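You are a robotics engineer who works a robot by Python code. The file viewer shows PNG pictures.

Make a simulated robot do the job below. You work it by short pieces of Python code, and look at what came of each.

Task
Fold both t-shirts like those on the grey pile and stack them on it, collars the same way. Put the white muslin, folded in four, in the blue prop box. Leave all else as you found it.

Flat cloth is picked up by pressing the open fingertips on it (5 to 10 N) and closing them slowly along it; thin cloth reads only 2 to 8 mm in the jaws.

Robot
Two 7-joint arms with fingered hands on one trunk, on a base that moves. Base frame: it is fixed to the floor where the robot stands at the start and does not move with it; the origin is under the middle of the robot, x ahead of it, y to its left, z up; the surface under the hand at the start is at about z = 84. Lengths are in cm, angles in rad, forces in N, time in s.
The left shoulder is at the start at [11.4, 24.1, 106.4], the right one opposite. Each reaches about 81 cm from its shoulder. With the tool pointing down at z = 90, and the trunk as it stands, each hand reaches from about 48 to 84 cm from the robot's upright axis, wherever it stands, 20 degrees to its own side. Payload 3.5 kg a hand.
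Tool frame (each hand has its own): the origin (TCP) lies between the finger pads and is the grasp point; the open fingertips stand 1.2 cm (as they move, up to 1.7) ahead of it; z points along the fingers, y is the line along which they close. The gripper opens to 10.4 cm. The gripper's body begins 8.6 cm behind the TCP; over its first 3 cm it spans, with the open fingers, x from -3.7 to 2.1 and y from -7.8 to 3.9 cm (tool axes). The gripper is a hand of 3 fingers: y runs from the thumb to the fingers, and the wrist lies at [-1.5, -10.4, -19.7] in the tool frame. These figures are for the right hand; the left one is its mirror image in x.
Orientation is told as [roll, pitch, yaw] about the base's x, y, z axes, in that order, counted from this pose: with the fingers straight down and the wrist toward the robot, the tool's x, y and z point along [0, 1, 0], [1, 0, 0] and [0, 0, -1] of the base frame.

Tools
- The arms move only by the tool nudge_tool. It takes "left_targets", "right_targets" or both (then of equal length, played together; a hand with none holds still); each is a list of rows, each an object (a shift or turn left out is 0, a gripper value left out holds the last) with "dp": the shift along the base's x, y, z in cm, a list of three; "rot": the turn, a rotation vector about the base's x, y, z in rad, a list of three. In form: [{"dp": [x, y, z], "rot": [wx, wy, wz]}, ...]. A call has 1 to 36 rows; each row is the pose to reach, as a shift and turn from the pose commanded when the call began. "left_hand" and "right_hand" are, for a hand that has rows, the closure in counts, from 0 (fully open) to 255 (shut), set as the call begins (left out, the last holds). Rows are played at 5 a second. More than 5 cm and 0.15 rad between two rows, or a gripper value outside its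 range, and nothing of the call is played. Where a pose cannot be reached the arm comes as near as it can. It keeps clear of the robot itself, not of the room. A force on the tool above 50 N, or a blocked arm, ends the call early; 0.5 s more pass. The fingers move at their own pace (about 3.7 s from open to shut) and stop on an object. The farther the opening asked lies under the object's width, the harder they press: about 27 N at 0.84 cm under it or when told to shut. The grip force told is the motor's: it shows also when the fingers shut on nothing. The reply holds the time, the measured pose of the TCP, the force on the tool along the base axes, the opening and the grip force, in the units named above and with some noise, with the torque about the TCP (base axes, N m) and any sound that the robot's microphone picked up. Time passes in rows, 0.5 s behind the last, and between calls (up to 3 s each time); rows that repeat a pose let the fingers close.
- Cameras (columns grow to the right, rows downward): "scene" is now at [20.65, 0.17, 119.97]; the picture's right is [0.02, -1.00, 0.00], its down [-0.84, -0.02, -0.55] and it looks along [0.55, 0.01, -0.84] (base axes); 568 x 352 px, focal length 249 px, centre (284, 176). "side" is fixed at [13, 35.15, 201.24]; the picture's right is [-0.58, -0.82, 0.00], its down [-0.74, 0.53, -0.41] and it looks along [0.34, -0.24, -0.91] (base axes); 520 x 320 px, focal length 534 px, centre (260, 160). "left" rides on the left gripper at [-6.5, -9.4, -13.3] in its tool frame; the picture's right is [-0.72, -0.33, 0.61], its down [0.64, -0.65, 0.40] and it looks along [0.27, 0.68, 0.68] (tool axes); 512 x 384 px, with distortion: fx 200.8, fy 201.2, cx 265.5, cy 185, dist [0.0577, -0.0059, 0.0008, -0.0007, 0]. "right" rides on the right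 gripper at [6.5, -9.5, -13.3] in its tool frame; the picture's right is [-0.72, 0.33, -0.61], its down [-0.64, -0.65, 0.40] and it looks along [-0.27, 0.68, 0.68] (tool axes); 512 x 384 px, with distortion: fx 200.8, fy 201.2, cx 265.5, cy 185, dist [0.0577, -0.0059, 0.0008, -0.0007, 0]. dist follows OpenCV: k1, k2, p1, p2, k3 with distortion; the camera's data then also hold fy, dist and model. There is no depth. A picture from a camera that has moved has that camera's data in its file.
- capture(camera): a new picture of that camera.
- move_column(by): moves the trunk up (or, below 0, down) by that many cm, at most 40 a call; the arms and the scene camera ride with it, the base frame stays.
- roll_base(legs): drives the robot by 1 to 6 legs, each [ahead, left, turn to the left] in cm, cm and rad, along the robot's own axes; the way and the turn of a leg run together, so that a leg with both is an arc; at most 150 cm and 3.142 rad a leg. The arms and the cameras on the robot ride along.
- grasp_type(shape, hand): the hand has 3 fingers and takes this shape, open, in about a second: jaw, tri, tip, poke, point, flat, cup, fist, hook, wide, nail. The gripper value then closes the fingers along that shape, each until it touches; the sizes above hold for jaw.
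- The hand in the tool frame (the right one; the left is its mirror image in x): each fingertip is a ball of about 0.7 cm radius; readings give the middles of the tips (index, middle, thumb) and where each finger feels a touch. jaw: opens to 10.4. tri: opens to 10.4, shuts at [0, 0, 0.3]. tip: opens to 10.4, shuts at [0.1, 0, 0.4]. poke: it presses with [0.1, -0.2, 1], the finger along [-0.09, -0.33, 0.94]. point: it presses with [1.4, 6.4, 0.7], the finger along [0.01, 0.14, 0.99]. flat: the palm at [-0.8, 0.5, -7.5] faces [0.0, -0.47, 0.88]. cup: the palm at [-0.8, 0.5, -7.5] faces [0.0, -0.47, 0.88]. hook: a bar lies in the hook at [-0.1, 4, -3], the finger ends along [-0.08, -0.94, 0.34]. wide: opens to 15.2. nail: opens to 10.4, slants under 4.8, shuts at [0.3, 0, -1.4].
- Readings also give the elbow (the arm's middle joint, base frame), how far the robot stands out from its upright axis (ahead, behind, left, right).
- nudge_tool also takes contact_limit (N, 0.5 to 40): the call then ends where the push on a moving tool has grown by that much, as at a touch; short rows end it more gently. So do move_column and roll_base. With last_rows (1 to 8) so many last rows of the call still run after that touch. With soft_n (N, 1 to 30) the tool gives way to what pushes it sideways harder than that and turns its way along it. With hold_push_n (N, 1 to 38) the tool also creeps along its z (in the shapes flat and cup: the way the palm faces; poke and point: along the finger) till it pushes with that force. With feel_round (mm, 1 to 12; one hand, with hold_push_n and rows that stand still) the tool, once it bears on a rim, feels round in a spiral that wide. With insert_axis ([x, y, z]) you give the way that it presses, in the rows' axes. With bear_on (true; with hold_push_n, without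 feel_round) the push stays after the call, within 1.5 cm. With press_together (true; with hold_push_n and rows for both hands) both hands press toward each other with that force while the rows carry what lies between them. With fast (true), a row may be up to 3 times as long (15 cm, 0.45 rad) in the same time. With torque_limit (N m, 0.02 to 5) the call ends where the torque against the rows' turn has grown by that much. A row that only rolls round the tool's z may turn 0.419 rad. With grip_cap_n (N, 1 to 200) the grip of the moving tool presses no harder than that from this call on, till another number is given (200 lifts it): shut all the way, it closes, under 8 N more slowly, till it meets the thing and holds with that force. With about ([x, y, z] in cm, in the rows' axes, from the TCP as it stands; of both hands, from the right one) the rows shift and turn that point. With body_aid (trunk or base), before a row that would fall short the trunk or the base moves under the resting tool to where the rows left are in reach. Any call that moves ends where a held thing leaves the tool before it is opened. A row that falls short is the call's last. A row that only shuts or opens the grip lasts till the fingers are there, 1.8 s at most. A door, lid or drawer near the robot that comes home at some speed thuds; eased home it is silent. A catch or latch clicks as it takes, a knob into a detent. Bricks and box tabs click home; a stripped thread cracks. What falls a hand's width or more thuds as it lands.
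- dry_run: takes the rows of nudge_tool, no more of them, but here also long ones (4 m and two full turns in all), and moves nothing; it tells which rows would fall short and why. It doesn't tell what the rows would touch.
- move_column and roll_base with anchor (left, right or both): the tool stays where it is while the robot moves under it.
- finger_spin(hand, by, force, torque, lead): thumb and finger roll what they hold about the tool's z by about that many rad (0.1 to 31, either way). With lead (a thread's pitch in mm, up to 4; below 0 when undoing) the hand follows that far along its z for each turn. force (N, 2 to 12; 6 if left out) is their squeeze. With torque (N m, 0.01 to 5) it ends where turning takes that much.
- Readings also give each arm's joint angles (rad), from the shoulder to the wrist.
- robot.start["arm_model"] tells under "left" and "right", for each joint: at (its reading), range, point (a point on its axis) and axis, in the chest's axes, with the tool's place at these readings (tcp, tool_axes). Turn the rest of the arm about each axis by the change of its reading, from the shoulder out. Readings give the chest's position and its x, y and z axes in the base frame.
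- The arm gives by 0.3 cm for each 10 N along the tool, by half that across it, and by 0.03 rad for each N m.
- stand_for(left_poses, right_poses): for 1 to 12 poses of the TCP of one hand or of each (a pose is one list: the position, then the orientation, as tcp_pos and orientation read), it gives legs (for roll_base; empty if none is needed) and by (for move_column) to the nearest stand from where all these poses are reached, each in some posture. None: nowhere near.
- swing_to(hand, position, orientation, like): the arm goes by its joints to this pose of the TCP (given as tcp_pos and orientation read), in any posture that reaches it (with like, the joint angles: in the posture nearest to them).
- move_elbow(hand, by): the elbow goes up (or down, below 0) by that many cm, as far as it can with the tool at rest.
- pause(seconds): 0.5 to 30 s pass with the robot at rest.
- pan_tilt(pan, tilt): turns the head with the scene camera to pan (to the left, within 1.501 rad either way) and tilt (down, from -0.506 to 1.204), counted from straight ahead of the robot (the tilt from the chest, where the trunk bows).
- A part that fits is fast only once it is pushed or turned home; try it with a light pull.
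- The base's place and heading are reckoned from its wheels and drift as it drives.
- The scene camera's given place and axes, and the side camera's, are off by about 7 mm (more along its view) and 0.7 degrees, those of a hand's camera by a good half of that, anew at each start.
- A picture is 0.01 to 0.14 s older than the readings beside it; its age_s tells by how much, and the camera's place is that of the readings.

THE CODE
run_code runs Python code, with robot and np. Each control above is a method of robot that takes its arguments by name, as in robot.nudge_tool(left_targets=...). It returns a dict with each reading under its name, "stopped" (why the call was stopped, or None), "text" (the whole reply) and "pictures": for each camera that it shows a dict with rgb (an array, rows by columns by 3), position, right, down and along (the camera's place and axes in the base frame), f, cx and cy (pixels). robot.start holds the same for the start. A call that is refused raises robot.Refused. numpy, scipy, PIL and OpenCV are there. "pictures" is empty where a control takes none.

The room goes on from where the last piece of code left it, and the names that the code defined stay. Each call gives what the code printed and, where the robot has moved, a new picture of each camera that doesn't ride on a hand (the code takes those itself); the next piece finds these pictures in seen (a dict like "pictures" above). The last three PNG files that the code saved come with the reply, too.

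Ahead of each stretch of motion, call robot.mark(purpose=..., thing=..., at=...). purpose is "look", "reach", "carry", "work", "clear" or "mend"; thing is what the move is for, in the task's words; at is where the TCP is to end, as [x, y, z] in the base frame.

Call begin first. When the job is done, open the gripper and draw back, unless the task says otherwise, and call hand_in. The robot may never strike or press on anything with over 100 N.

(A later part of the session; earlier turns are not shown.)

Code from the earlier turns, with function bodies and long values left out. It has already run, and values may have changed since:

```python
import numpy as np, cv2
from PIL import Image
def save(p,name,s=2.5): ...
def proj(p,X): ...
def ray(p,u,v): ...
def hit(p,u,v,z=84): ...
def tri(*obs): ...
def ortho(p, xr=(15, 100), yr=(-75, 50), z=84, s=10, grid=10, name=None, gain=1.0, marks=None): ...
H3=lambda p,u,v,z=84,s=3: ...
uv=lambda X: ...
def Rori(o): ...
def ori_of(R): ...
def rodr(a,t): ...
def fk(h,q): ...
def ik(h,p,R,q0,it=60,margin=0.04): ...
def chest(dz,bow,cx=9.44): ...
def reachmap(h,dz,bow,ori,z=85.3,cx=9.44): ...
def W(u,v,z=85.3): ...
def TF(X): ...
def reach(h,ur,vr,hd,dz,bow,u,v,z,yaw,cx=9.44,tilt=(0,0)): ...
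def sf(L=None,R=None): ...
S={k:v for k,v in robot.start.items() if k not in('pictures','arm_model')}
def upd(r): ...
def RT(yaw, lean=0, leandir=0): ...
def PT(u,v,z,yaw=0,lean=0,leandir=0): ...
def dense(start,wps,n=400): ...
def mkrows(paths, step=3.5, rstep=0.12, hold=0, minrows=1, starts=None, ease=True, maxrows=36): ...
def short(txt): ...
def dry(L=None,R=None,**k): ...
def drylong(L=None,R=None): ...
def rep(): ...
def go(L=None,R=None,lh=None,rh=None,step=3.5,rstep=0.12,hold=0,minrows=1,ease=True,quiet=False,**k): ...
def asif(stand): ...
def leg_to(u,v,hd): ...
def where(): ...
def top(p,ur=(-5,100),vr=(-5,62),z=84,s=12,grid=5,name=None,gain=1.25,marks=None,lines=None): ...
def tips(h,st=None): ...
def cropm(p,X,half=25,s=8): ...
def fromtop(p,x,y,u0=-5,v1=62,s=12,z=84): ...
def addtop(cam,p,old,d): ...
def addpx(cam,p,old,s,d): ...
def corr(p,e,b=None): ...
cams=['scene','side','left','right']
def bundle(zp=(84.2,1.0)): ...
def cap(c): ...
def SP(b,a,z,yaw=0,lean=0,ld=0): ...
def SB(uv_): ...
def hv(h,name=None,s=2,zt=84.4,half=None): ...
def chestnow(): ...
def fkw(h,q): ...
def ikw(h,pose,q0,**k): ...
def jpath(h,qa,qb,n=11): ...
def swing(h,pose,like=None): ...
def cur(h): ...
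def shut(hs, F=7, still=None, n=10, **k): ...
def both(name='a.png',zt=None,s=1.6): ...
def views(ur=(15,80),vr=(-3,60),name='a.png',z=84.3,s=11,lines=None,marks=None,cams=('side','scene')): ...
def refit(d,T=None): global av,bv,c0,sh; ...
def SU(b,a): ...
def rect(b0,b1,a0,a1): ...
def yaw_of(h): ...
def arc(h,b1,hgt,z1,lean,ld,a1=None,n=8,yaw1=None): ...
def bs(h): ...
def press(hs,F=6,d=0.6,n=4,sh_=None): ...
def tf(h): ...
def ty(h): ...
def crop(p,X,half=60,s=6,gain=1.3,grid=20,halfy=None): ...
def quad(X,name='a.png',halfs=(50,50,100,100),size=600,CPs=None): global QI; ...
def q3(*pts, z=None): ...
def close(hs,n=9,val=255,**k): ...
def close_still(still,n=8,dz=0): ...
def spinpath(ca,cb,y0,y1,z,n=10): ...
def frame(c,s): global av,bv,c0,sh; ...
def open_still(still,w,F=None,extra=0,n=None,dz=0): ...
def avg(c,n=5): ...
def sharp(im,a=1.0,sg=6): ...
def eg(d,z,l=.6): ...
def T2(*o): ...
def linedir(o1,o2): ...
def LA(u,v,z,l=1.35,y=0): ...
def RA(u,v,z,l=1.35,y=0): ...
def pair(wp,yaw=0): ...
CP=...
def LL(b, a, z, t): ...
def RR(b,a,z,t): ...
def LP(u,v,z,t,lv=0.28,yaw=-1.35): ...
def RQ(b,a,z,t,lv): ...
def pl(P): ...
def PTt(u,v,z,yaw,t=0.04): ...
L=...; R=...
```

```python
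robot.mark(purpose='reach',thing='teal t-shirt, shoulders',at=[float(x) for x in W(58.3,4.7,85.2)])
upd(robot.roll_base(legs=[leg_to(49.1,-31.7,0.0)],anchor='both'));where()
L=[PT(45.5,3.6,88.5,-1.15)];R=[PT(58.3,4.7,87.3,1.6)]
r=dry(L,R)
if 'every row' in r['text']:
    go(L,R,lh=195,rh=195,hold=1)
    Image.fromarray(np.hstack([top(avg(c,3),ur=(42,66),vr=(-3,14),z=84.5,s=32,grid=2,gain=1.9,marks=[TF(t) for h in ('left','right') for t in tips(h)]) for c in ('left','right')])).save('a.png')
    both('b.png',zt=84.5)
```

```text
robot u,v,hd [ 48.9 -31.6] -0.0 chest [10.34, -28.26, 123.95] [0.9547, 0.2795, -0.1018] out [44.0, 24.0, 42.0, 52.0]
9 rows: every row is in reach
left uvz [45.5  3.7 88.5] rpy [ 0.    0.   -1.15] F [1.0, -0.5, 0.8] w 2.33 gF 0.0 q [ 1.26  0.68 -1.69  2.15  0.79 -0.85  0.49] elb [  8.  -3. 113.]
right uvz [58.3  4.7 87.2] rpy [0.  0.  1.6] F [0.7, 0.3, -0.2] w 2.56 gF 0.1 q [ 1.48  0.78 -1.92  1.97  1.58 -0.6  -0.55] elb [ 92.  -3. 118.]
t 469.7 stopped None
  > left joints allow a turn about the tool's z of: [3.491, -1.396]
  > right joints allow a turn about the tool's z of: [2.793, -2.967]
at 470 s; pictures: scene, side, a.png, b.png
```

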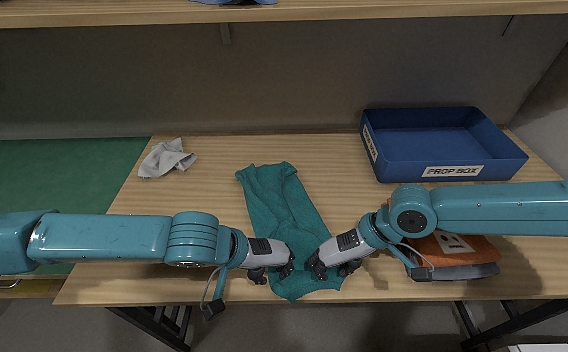

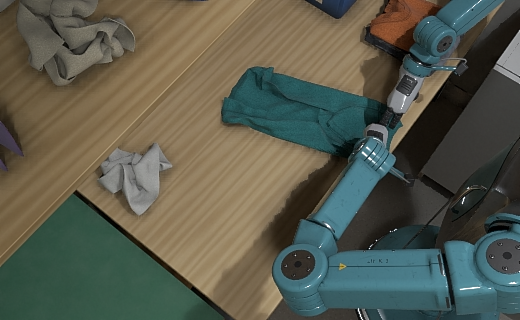

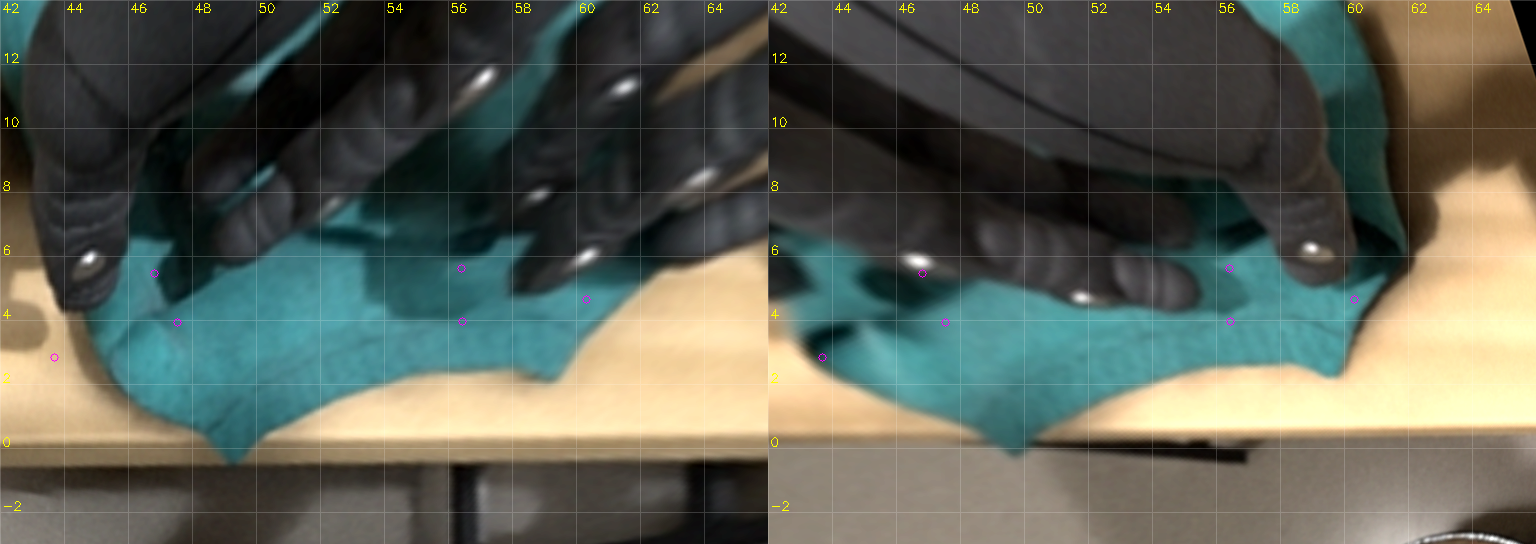

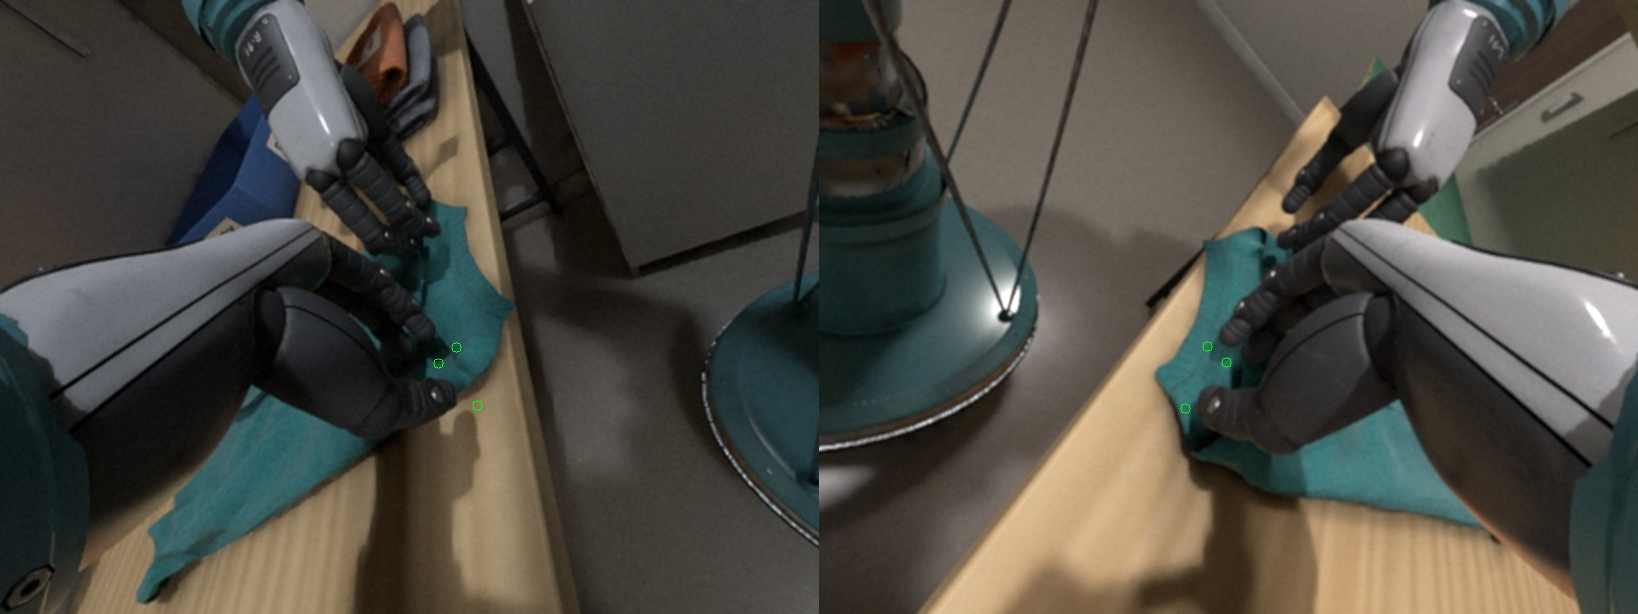

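```python
L=[PT(36,10,93,-1.0)];R=[PT(54.3,4.1,87.0,1.8)]
r=dry(L+L,R+[PT(54.3,4.1,85,1.8)])
if 'every row' in r['text']:
    robot.mark(purpose='reach',thing='teal t-shirt, collar',at=[float(x) for x in W(54.3,4.1,85.2)])
    go(L,R,rh=185,hold=1,step=2.5)
    Image.fromarray(np.hstack([top(avg(c,3),ur=(42,66),vr=(-3,14),z=84.5,s=32,grid=2,gain=1.9,marks=[TF(t) for h in ('right',) for t in tips(h)]) for c in ('left','right')])).save('a.png')
    both('b.png',zt=84.5)
```

```text
5 rows: every row is in reach
left uvz [36. 10. 93.] rpy [-0.01 -0.   -0.99] F [0.2, -0.1, 0.3] w 2.33 gF 0.1 q [ 1.43  0.95 -1.67  2.11  1.12 -0.76  0.28] elb [  2.  -7. 119.]
right uvz [54.2  4.2 87. ] rpy [0.  0.  1.8] F [-0.8, -0.9, 0.1] w 2.94 gF 0.0 q [ 1.45  0.62 -1.87  1.87  1.7  -0.68 -0.74] elb [ 89.  -1. 117.]
t 471.5 stopped None
  > left joints allow a turn about the tool's z of: [3.316, -2.443]
  > right joints allow a turn about the tool's z of: [0.175, -2.793]
at 471 s; pictures: scene, side, a.png, b.png
```

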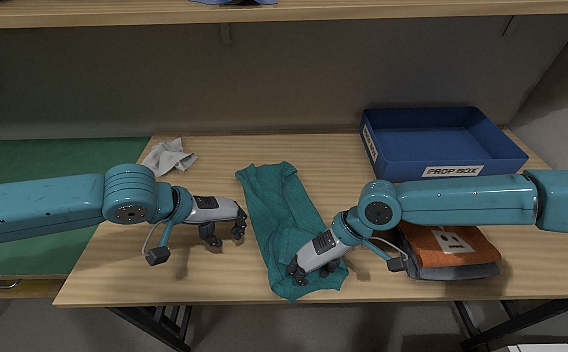

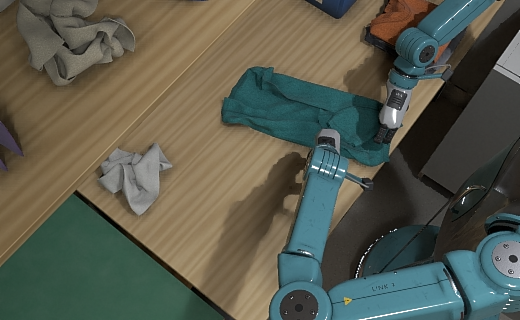

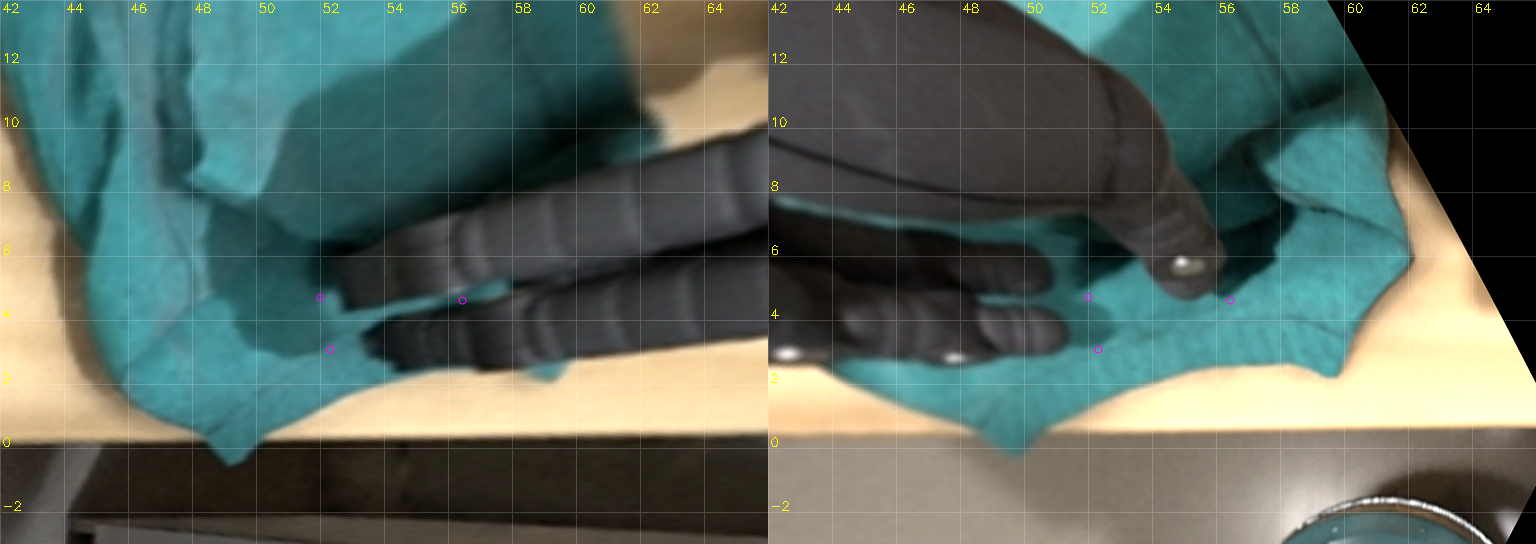

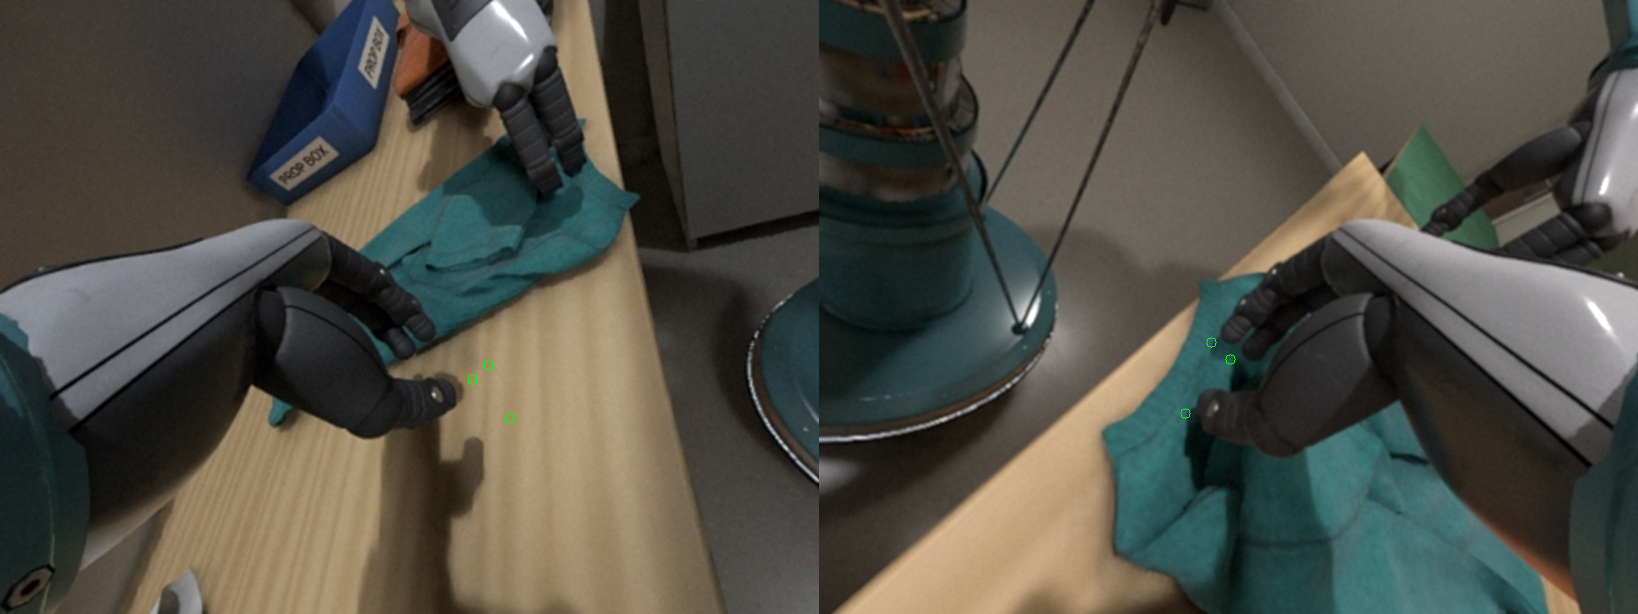

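```python
press(['right'],F=7,d=1.6,n=4,sh_={'right':(-0.15,0.3)})
shut(['right'],F=7,n=9)
if S['right_gripper_force']>15:
    robot.mark(purpose='work',thing='teal t-shirt, fold in half',at=[float(x) for x in W(46,27,88)])
    go(R=[PT(53.8,4.8,88,1.8,0.03,np.pi),PT(53,5.3,93,1.78,0.12,np.pi)],step=1.6)
both('b.png')
```

```text
left uvz [36.   9.9 93. ] rpy [-0. -0. -1.] F [0.9, -0.5, 0.5] w 2.33 gF 0.1 q [ 1.43  0.95 -1.67  2.11  1.12 -0.76  0.28] elb [  2.  -7. 119.]
right uvz [54.1  4.4 84.9] rpy [-0.   0.   1.8] F [-1.3, -1.0, 6.9] w 0.0 gF 27.4 q [ 1.4   0.61 -1.86  1.82  1.69 -0.67 -0.78] elb [ 88.  -1. 116.]
t 476.5 stopped None
  > left_mean force: [0.82, -0.31, 0.31]
  > right_mean force: [-0.71, -0.62, 6.59]
  > right joints allow a turn about the tool's z of: [0.175, -2.793]
left uvz [36. 10. 93.] rpy [-0.  0. -1.] F [0.6, -0.7, 0.6] w 2.33 gF 0.1 q [ 1.42  0.95 -1.67  2.11  1.12 -0.76  0.28] elb [  2.  -7. 119.]
right uvz [53.   5.3 93. ] rpy [ 0.12 -0.03  1.78] F [0.2, -0.8, -0.3] w 0.0 gF 26.8 q [ 1.51  0.59 -1.75  1.8   1.93 -0.87 -0.76] elb [ 88.   0. 119.]
t 478.5 stopped None
  > right joints allow a turn about the tool's z of: [3.142, -2.618]
at 479 s; pictures: scene, side, b.png
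```

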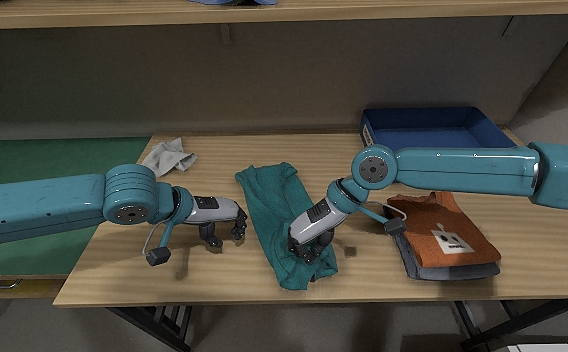

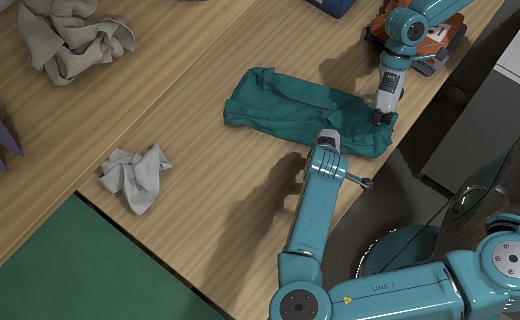

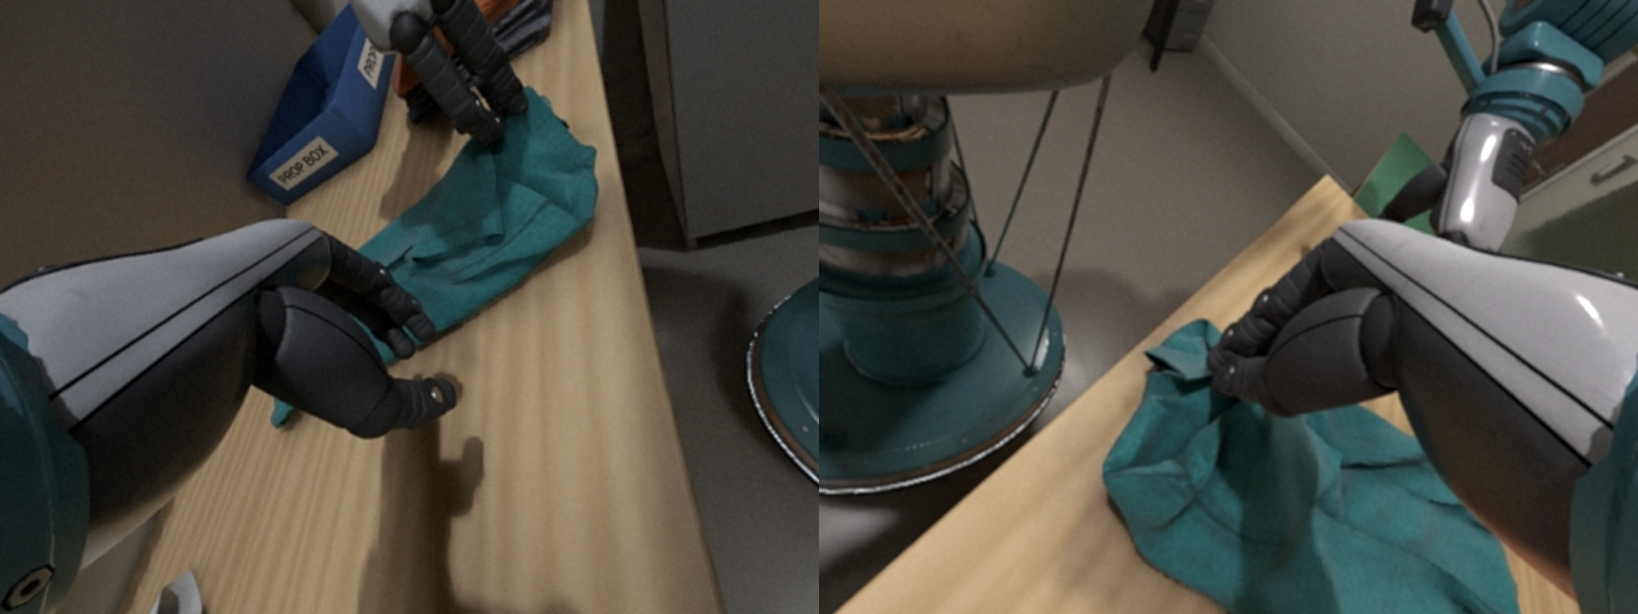

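```python
R=[PT(51,6,101,1.72,0.3,np.pi),PT(49,6.5,108,1.66,0.45,np.pi)]
r=dry(R=R)
if 'every row' in r['text']:
    go(R=R,step=2.2)
    views(ur=(25,70),vr=(-4,50),name='a.png',s=16)
    both('b.png')
```

```text
6 rows: every row is in reach
left uvz [36.   9.9 93. ] rpy [-0.  0. -1.] F [0.3, -0.4, 0.6] w 2.33 gF 0.1 q [ 1.42  0.95 -1.67  2.11  1.12 -0.76  0.28] elb [  2.  -7. 119.]
right uvz [ 49.    6.4 108. ] rpy [ 0.45 -0.04  1.65] F [1.4, 0.4, 1.3] w 0.0 gF 26.8 q [ 1.7   0.43 -1.57  1.55  2.31 -1.2  -0.52] elb [ 83.   2. 124.]
t 480.8 stopped None
  > right joints allow a turn about the tool's z of: [3.316, -1.222]
at 481 s; pictures: scene, side, a.png, b.png
```

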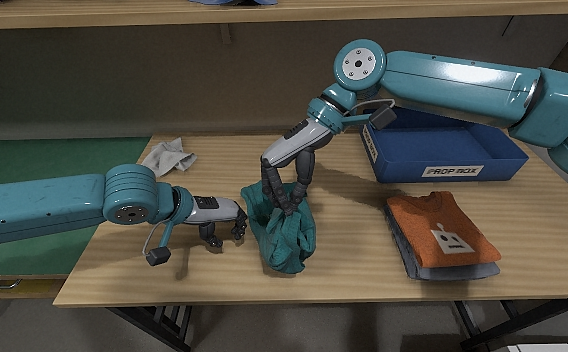

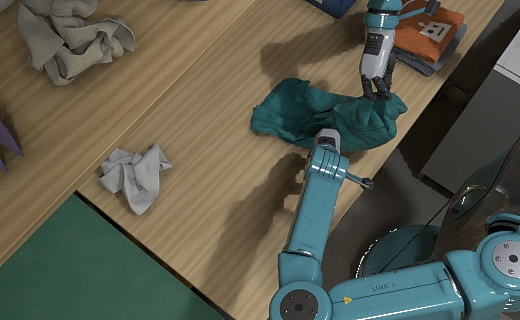

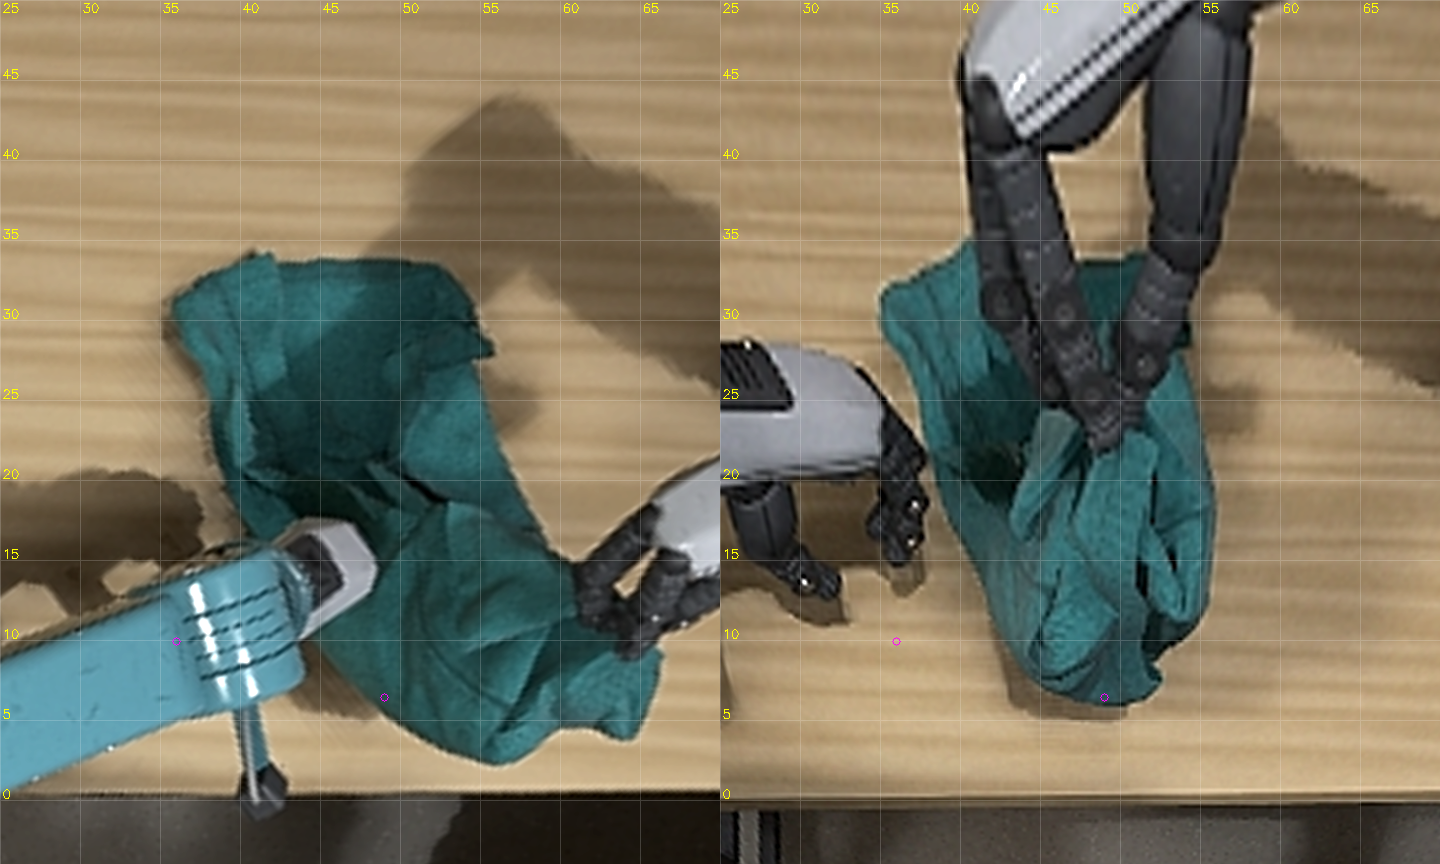

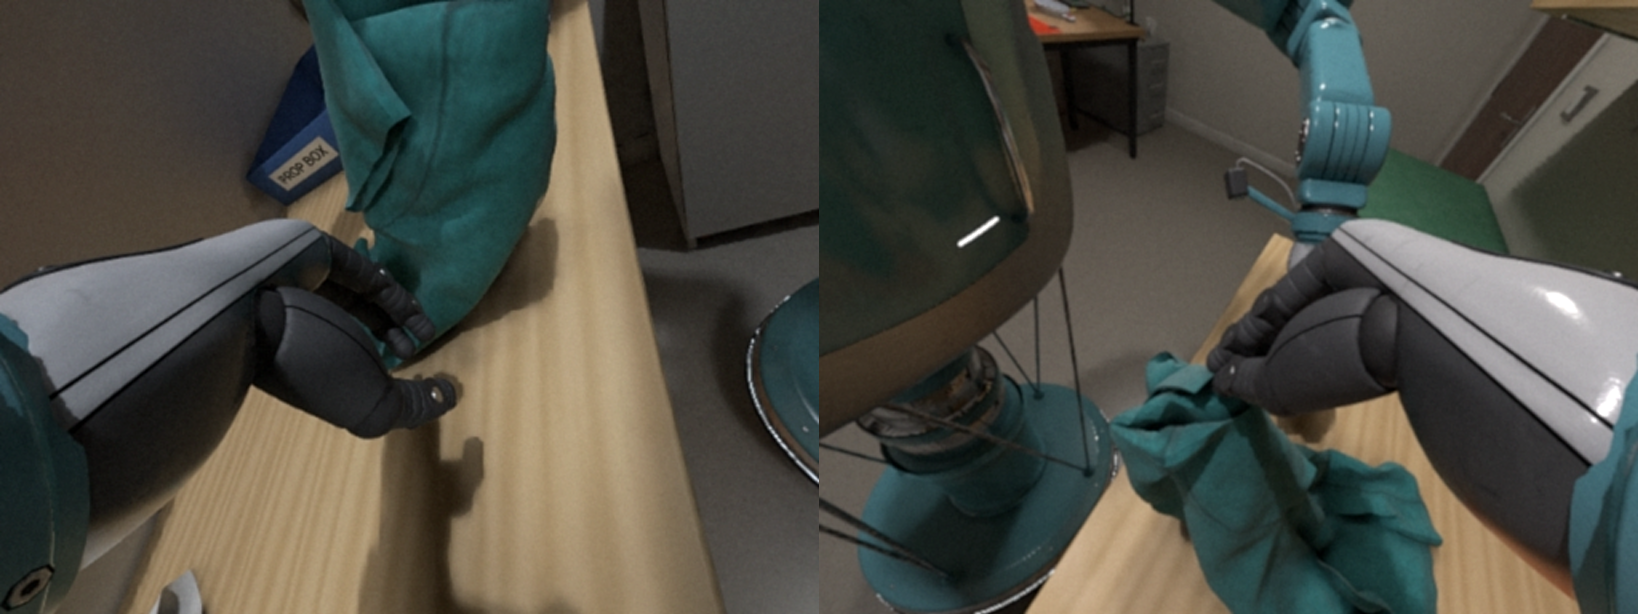

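```python
go(L=[PT(30,19,94,-0.9)],R=[PT(49.8,7.2,103.5,1.72,0.5,np.pi+0.15)],step=2.5,quiet=True)
upd(robot.roll_base(legs=[leg_to(48.9,-27.5,0.0)]));where()
upd(robot.move_column(by=-14,anchor='both'));rep();where()
views(ur=(25,70),vr=(-4,50),name='a.png',s=16)
both('b.png')
dry(R=[PT(48.5,19,99.5,1.72,0.6,np.pi+0.15),PT(47.3,26,94,1.72,0.7,np.pi+0.15),PT(46.5,31.5,88.5,1.72,0.75,np.pi+0.15)],step=3);
```

```text
robot u,v,hd [ 49.1 -27.5] -0.001 chest [14.29, -27.12, 123.97] [0.9547, 0.2794, -0.1022] out [57.0, 24.0, 53.0, 39.0]
left uvz [30. 23. 94.] rpy [ 0.   0.  -0.9] F [0.4, -0.1, 0.0] w 2.33 gF 0.1 q [ 1.8   1.07 -1.44  2.02  1.59 -1.05  0.06] elb [ -0.  -1. 110.]
right uvz [ 49.8  11.3 103.5] rpy [0.5  0.   1.72] F [1.2, -0.1, 1.5] w 0.0 gF 26.5 q [ 1.97  0.42 -1.46  1.58  2.44 -1.37 -0.37] elb [ 83.  11. 115.]
t 487.8 stopped None
robot u,v,hd [ 49.1 -27.5] -0.001 chest [18.54, -25.88, 110.16] [0.9349, 0.2736, -0.226] out [57.0, 24.0, 56.0, 40.0]
11 rows: right hand would fall short: row 7, 8, 9, 10, 11 (row 7: the arm is stretched; short by 2.6 cm and 0.035 rad; no clear posture reaches the last pose from here; it does with the base 10.0 cm ahead and 0.0 to the left and the trunk moved by -15.0; with body_aid the robot looks for a place from which the rows are in reach)
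at 488 s; pictures: scene, side, a.png, b.png
```

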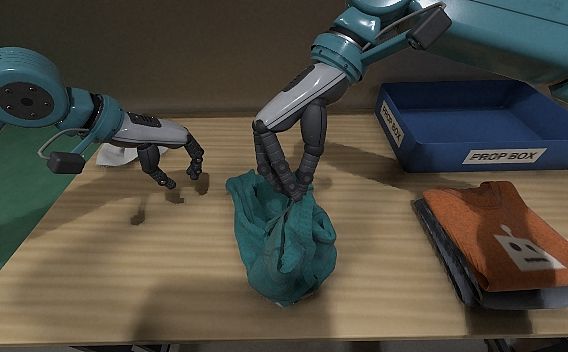

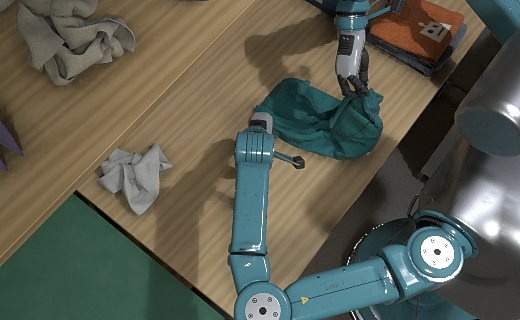

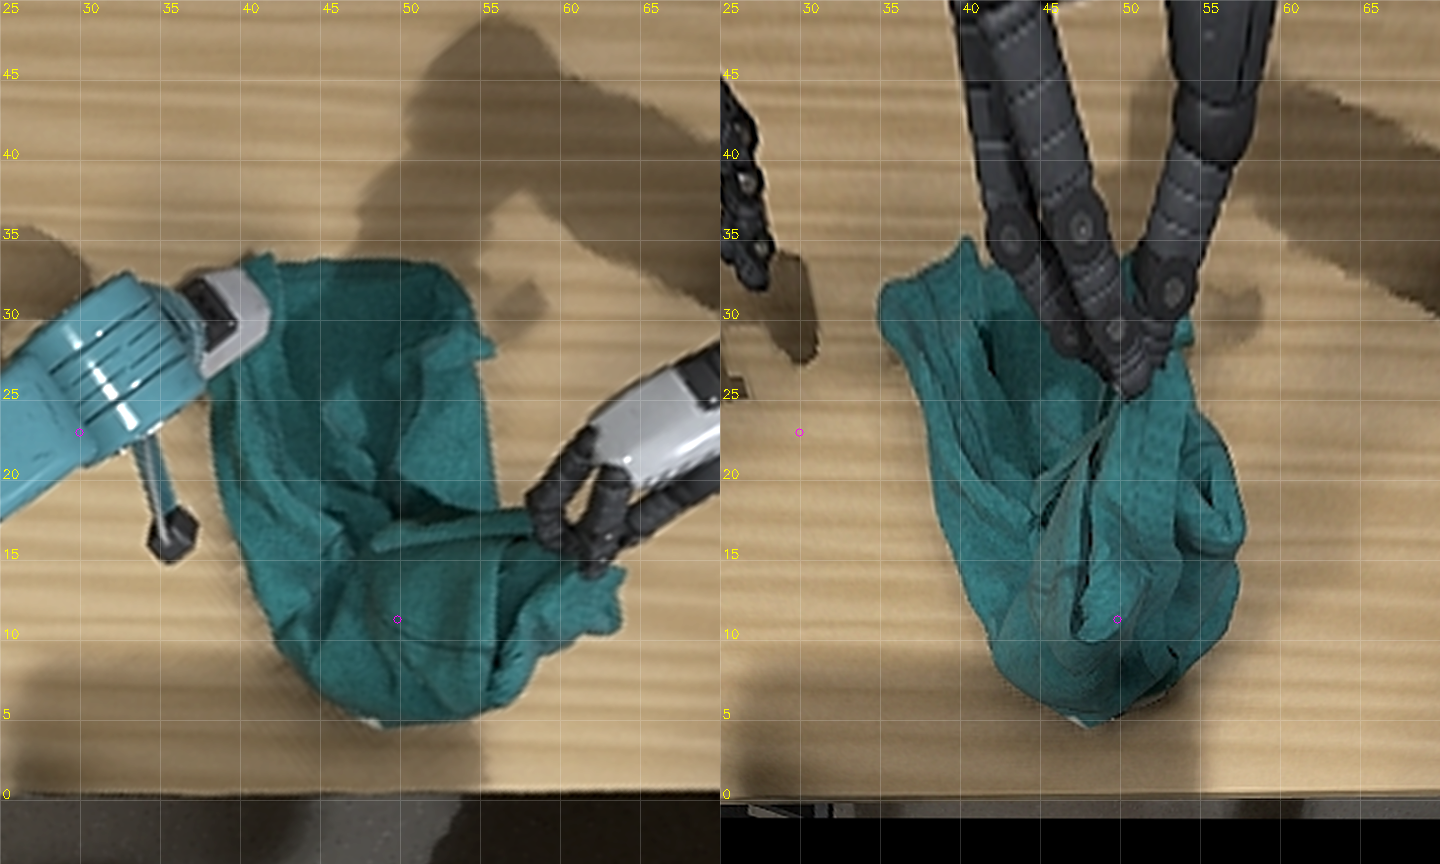

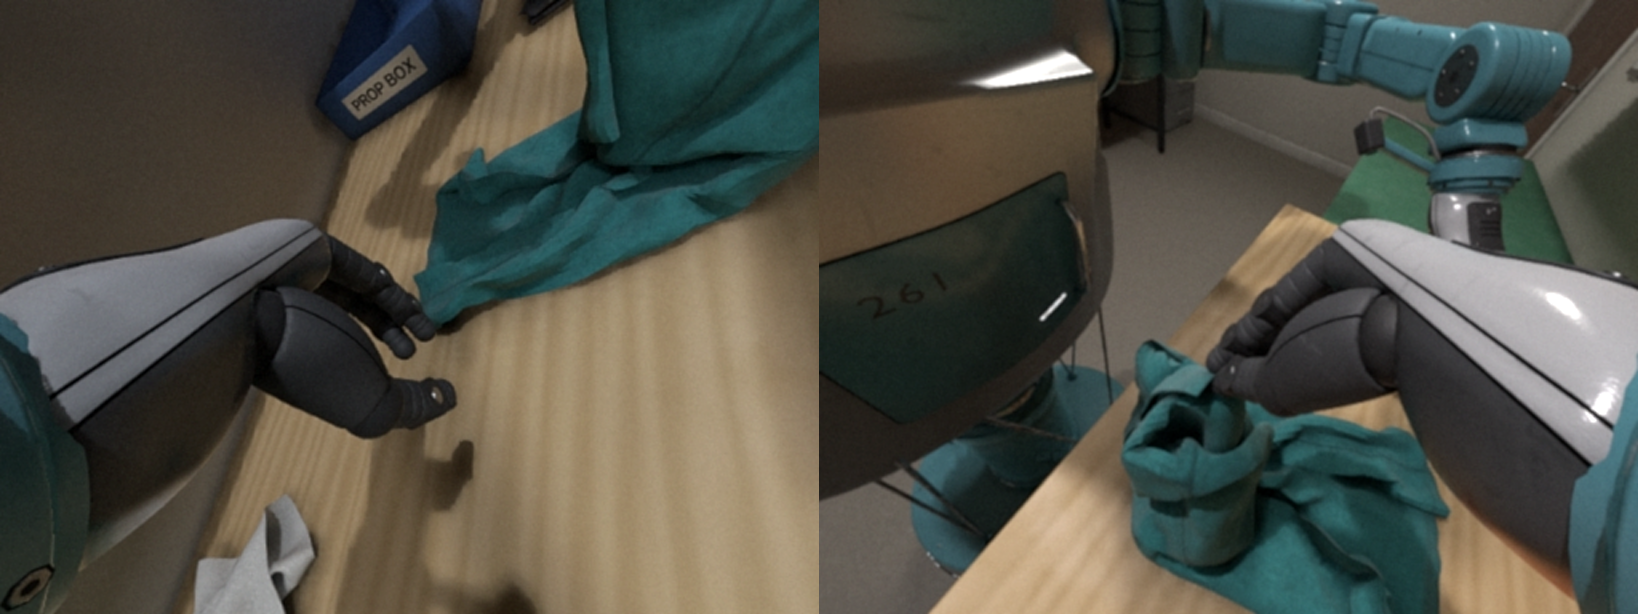

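```python
R=[PT(48.7,19,99.5,1.68,0.5,np.pi+0.15),PT(47.4,26.5,94.5,1.6,0.42,np.pi+0.15),PT(46.3,32.5,89,1.55,0.35,np.pi+0.15)]
r=dry(R=R,step=3)
if 'every row' in r['text']:
    go(R=R,step=2.5)
    views(ur=(25,70),vr=(-4,50),name='a.png',s=16)
    both('b.png')
```

```text
11 rows: right hand would fall short: row 9, 10, 11 (row 9: the arm is stretched; short by 0.9 cm and 0.0 rad; the last pose is in reach with the trunk moved by -10.0 cm; with body_aid the robot looks for a place from which the rows are in reach)
at 488 s; pictures: scene, side
```

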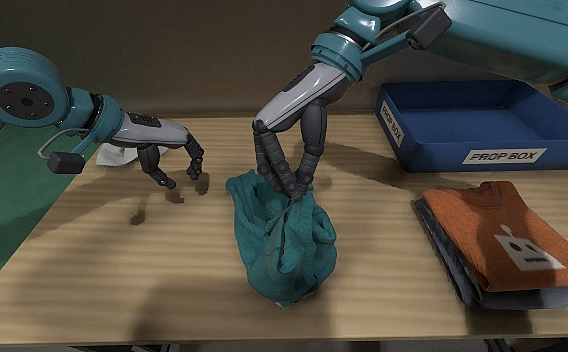

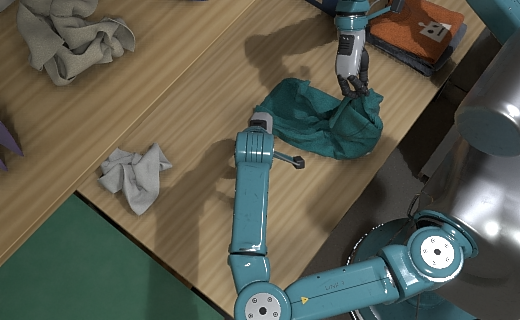

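```python
R=[PT(48.7,19,99.5,1.66,0.48,np.pi+0.15),PT(47.4,26.5,94.5,1.55,0.35,np.pi+0.15),PT(46.3,32.0,89,1.45,0.2,np.pi+0.15)]
r=dry(R=R,step=3)
if 'every row' in r['text']:
    go(R=R,step=2.5)
    views(ur=(25,70),vr=(-4,50),name='a.png',s=16)
    both('b.png')
```

```text
11 rows: every row is in reach
left uvz [30. 23. 94.] rpy [ 0.   0.  -0.9] F [0.2, -0.4, 0.6] w 2.33 gF 0.1 q [ 1.8   1.06 -1.44  2.02  1.59 -1.05  0.06] elb [ -0.  -1. 110.]
right uvz [46.3 32.  88.9] rpy [0.2  0.05 1.46] F [-0.1, -0.8, 0.9] w 0.0 gF 27.1 q [ 1.79  0.03 -1.6   0.7   2.15 -1.26 -0.82] elb [ 71.  13. 109.]
t 491.4 stopped None
  > right joints allow a turn about the tool's z of: [2.269, -0.175]
at 492 s; pictures: scene, side, a.png, b.png
```

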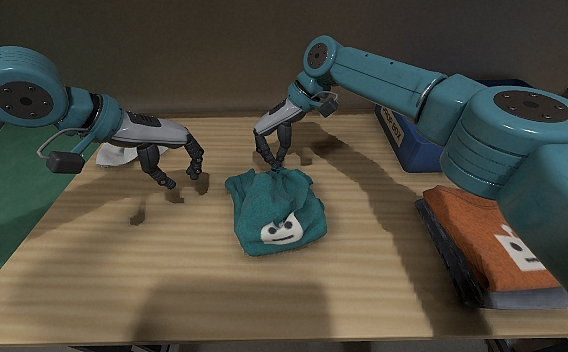

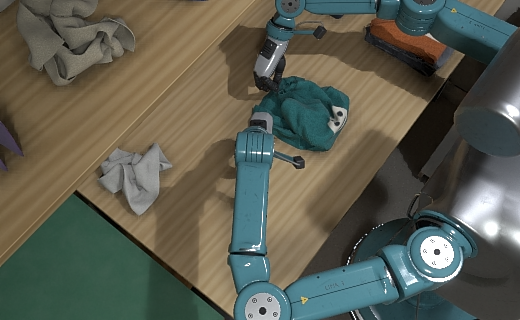

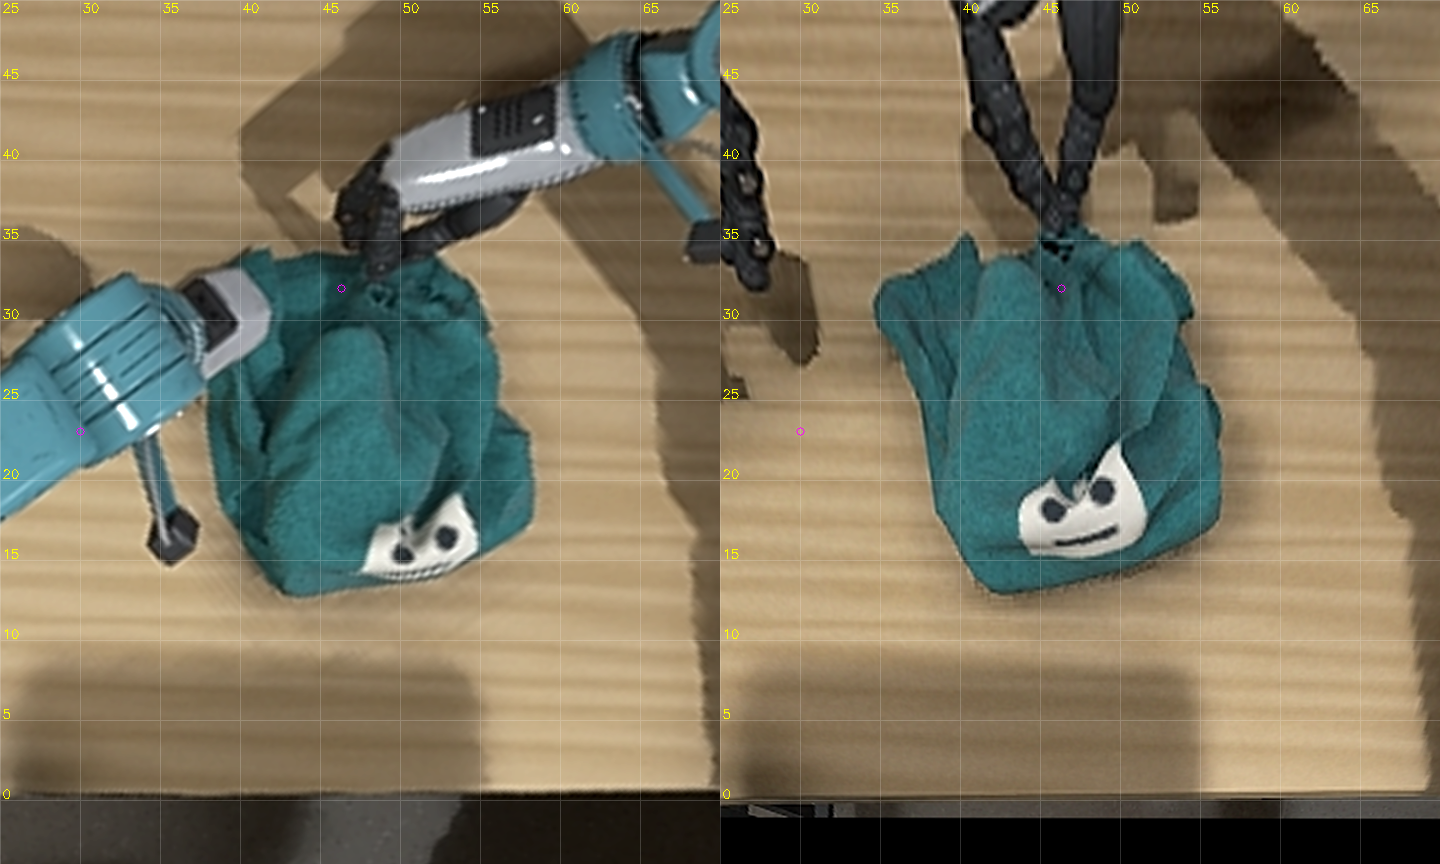

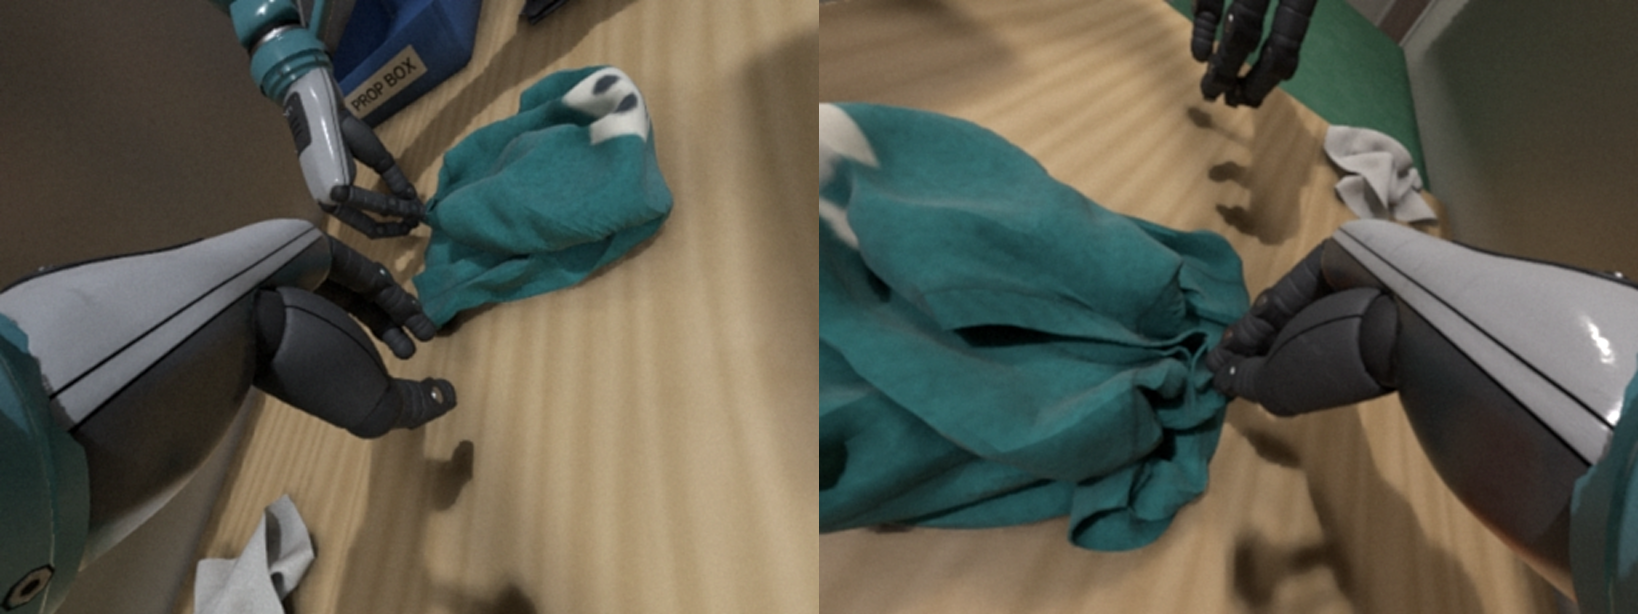

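```python
for c in cams: CP[c]=avg(c,5)
quad(W(47,25,89),name='a.png',halfs=(58,58,105,165),size=800)
im=np.array(Image.open('a.png')).astype(float);Image.fromarray(np.clip(255*(im/255*1.7)**0.95,0,255).astype(np.uint8)).save('a.png')
```

```text
at 492 s; pictures: a.png
```

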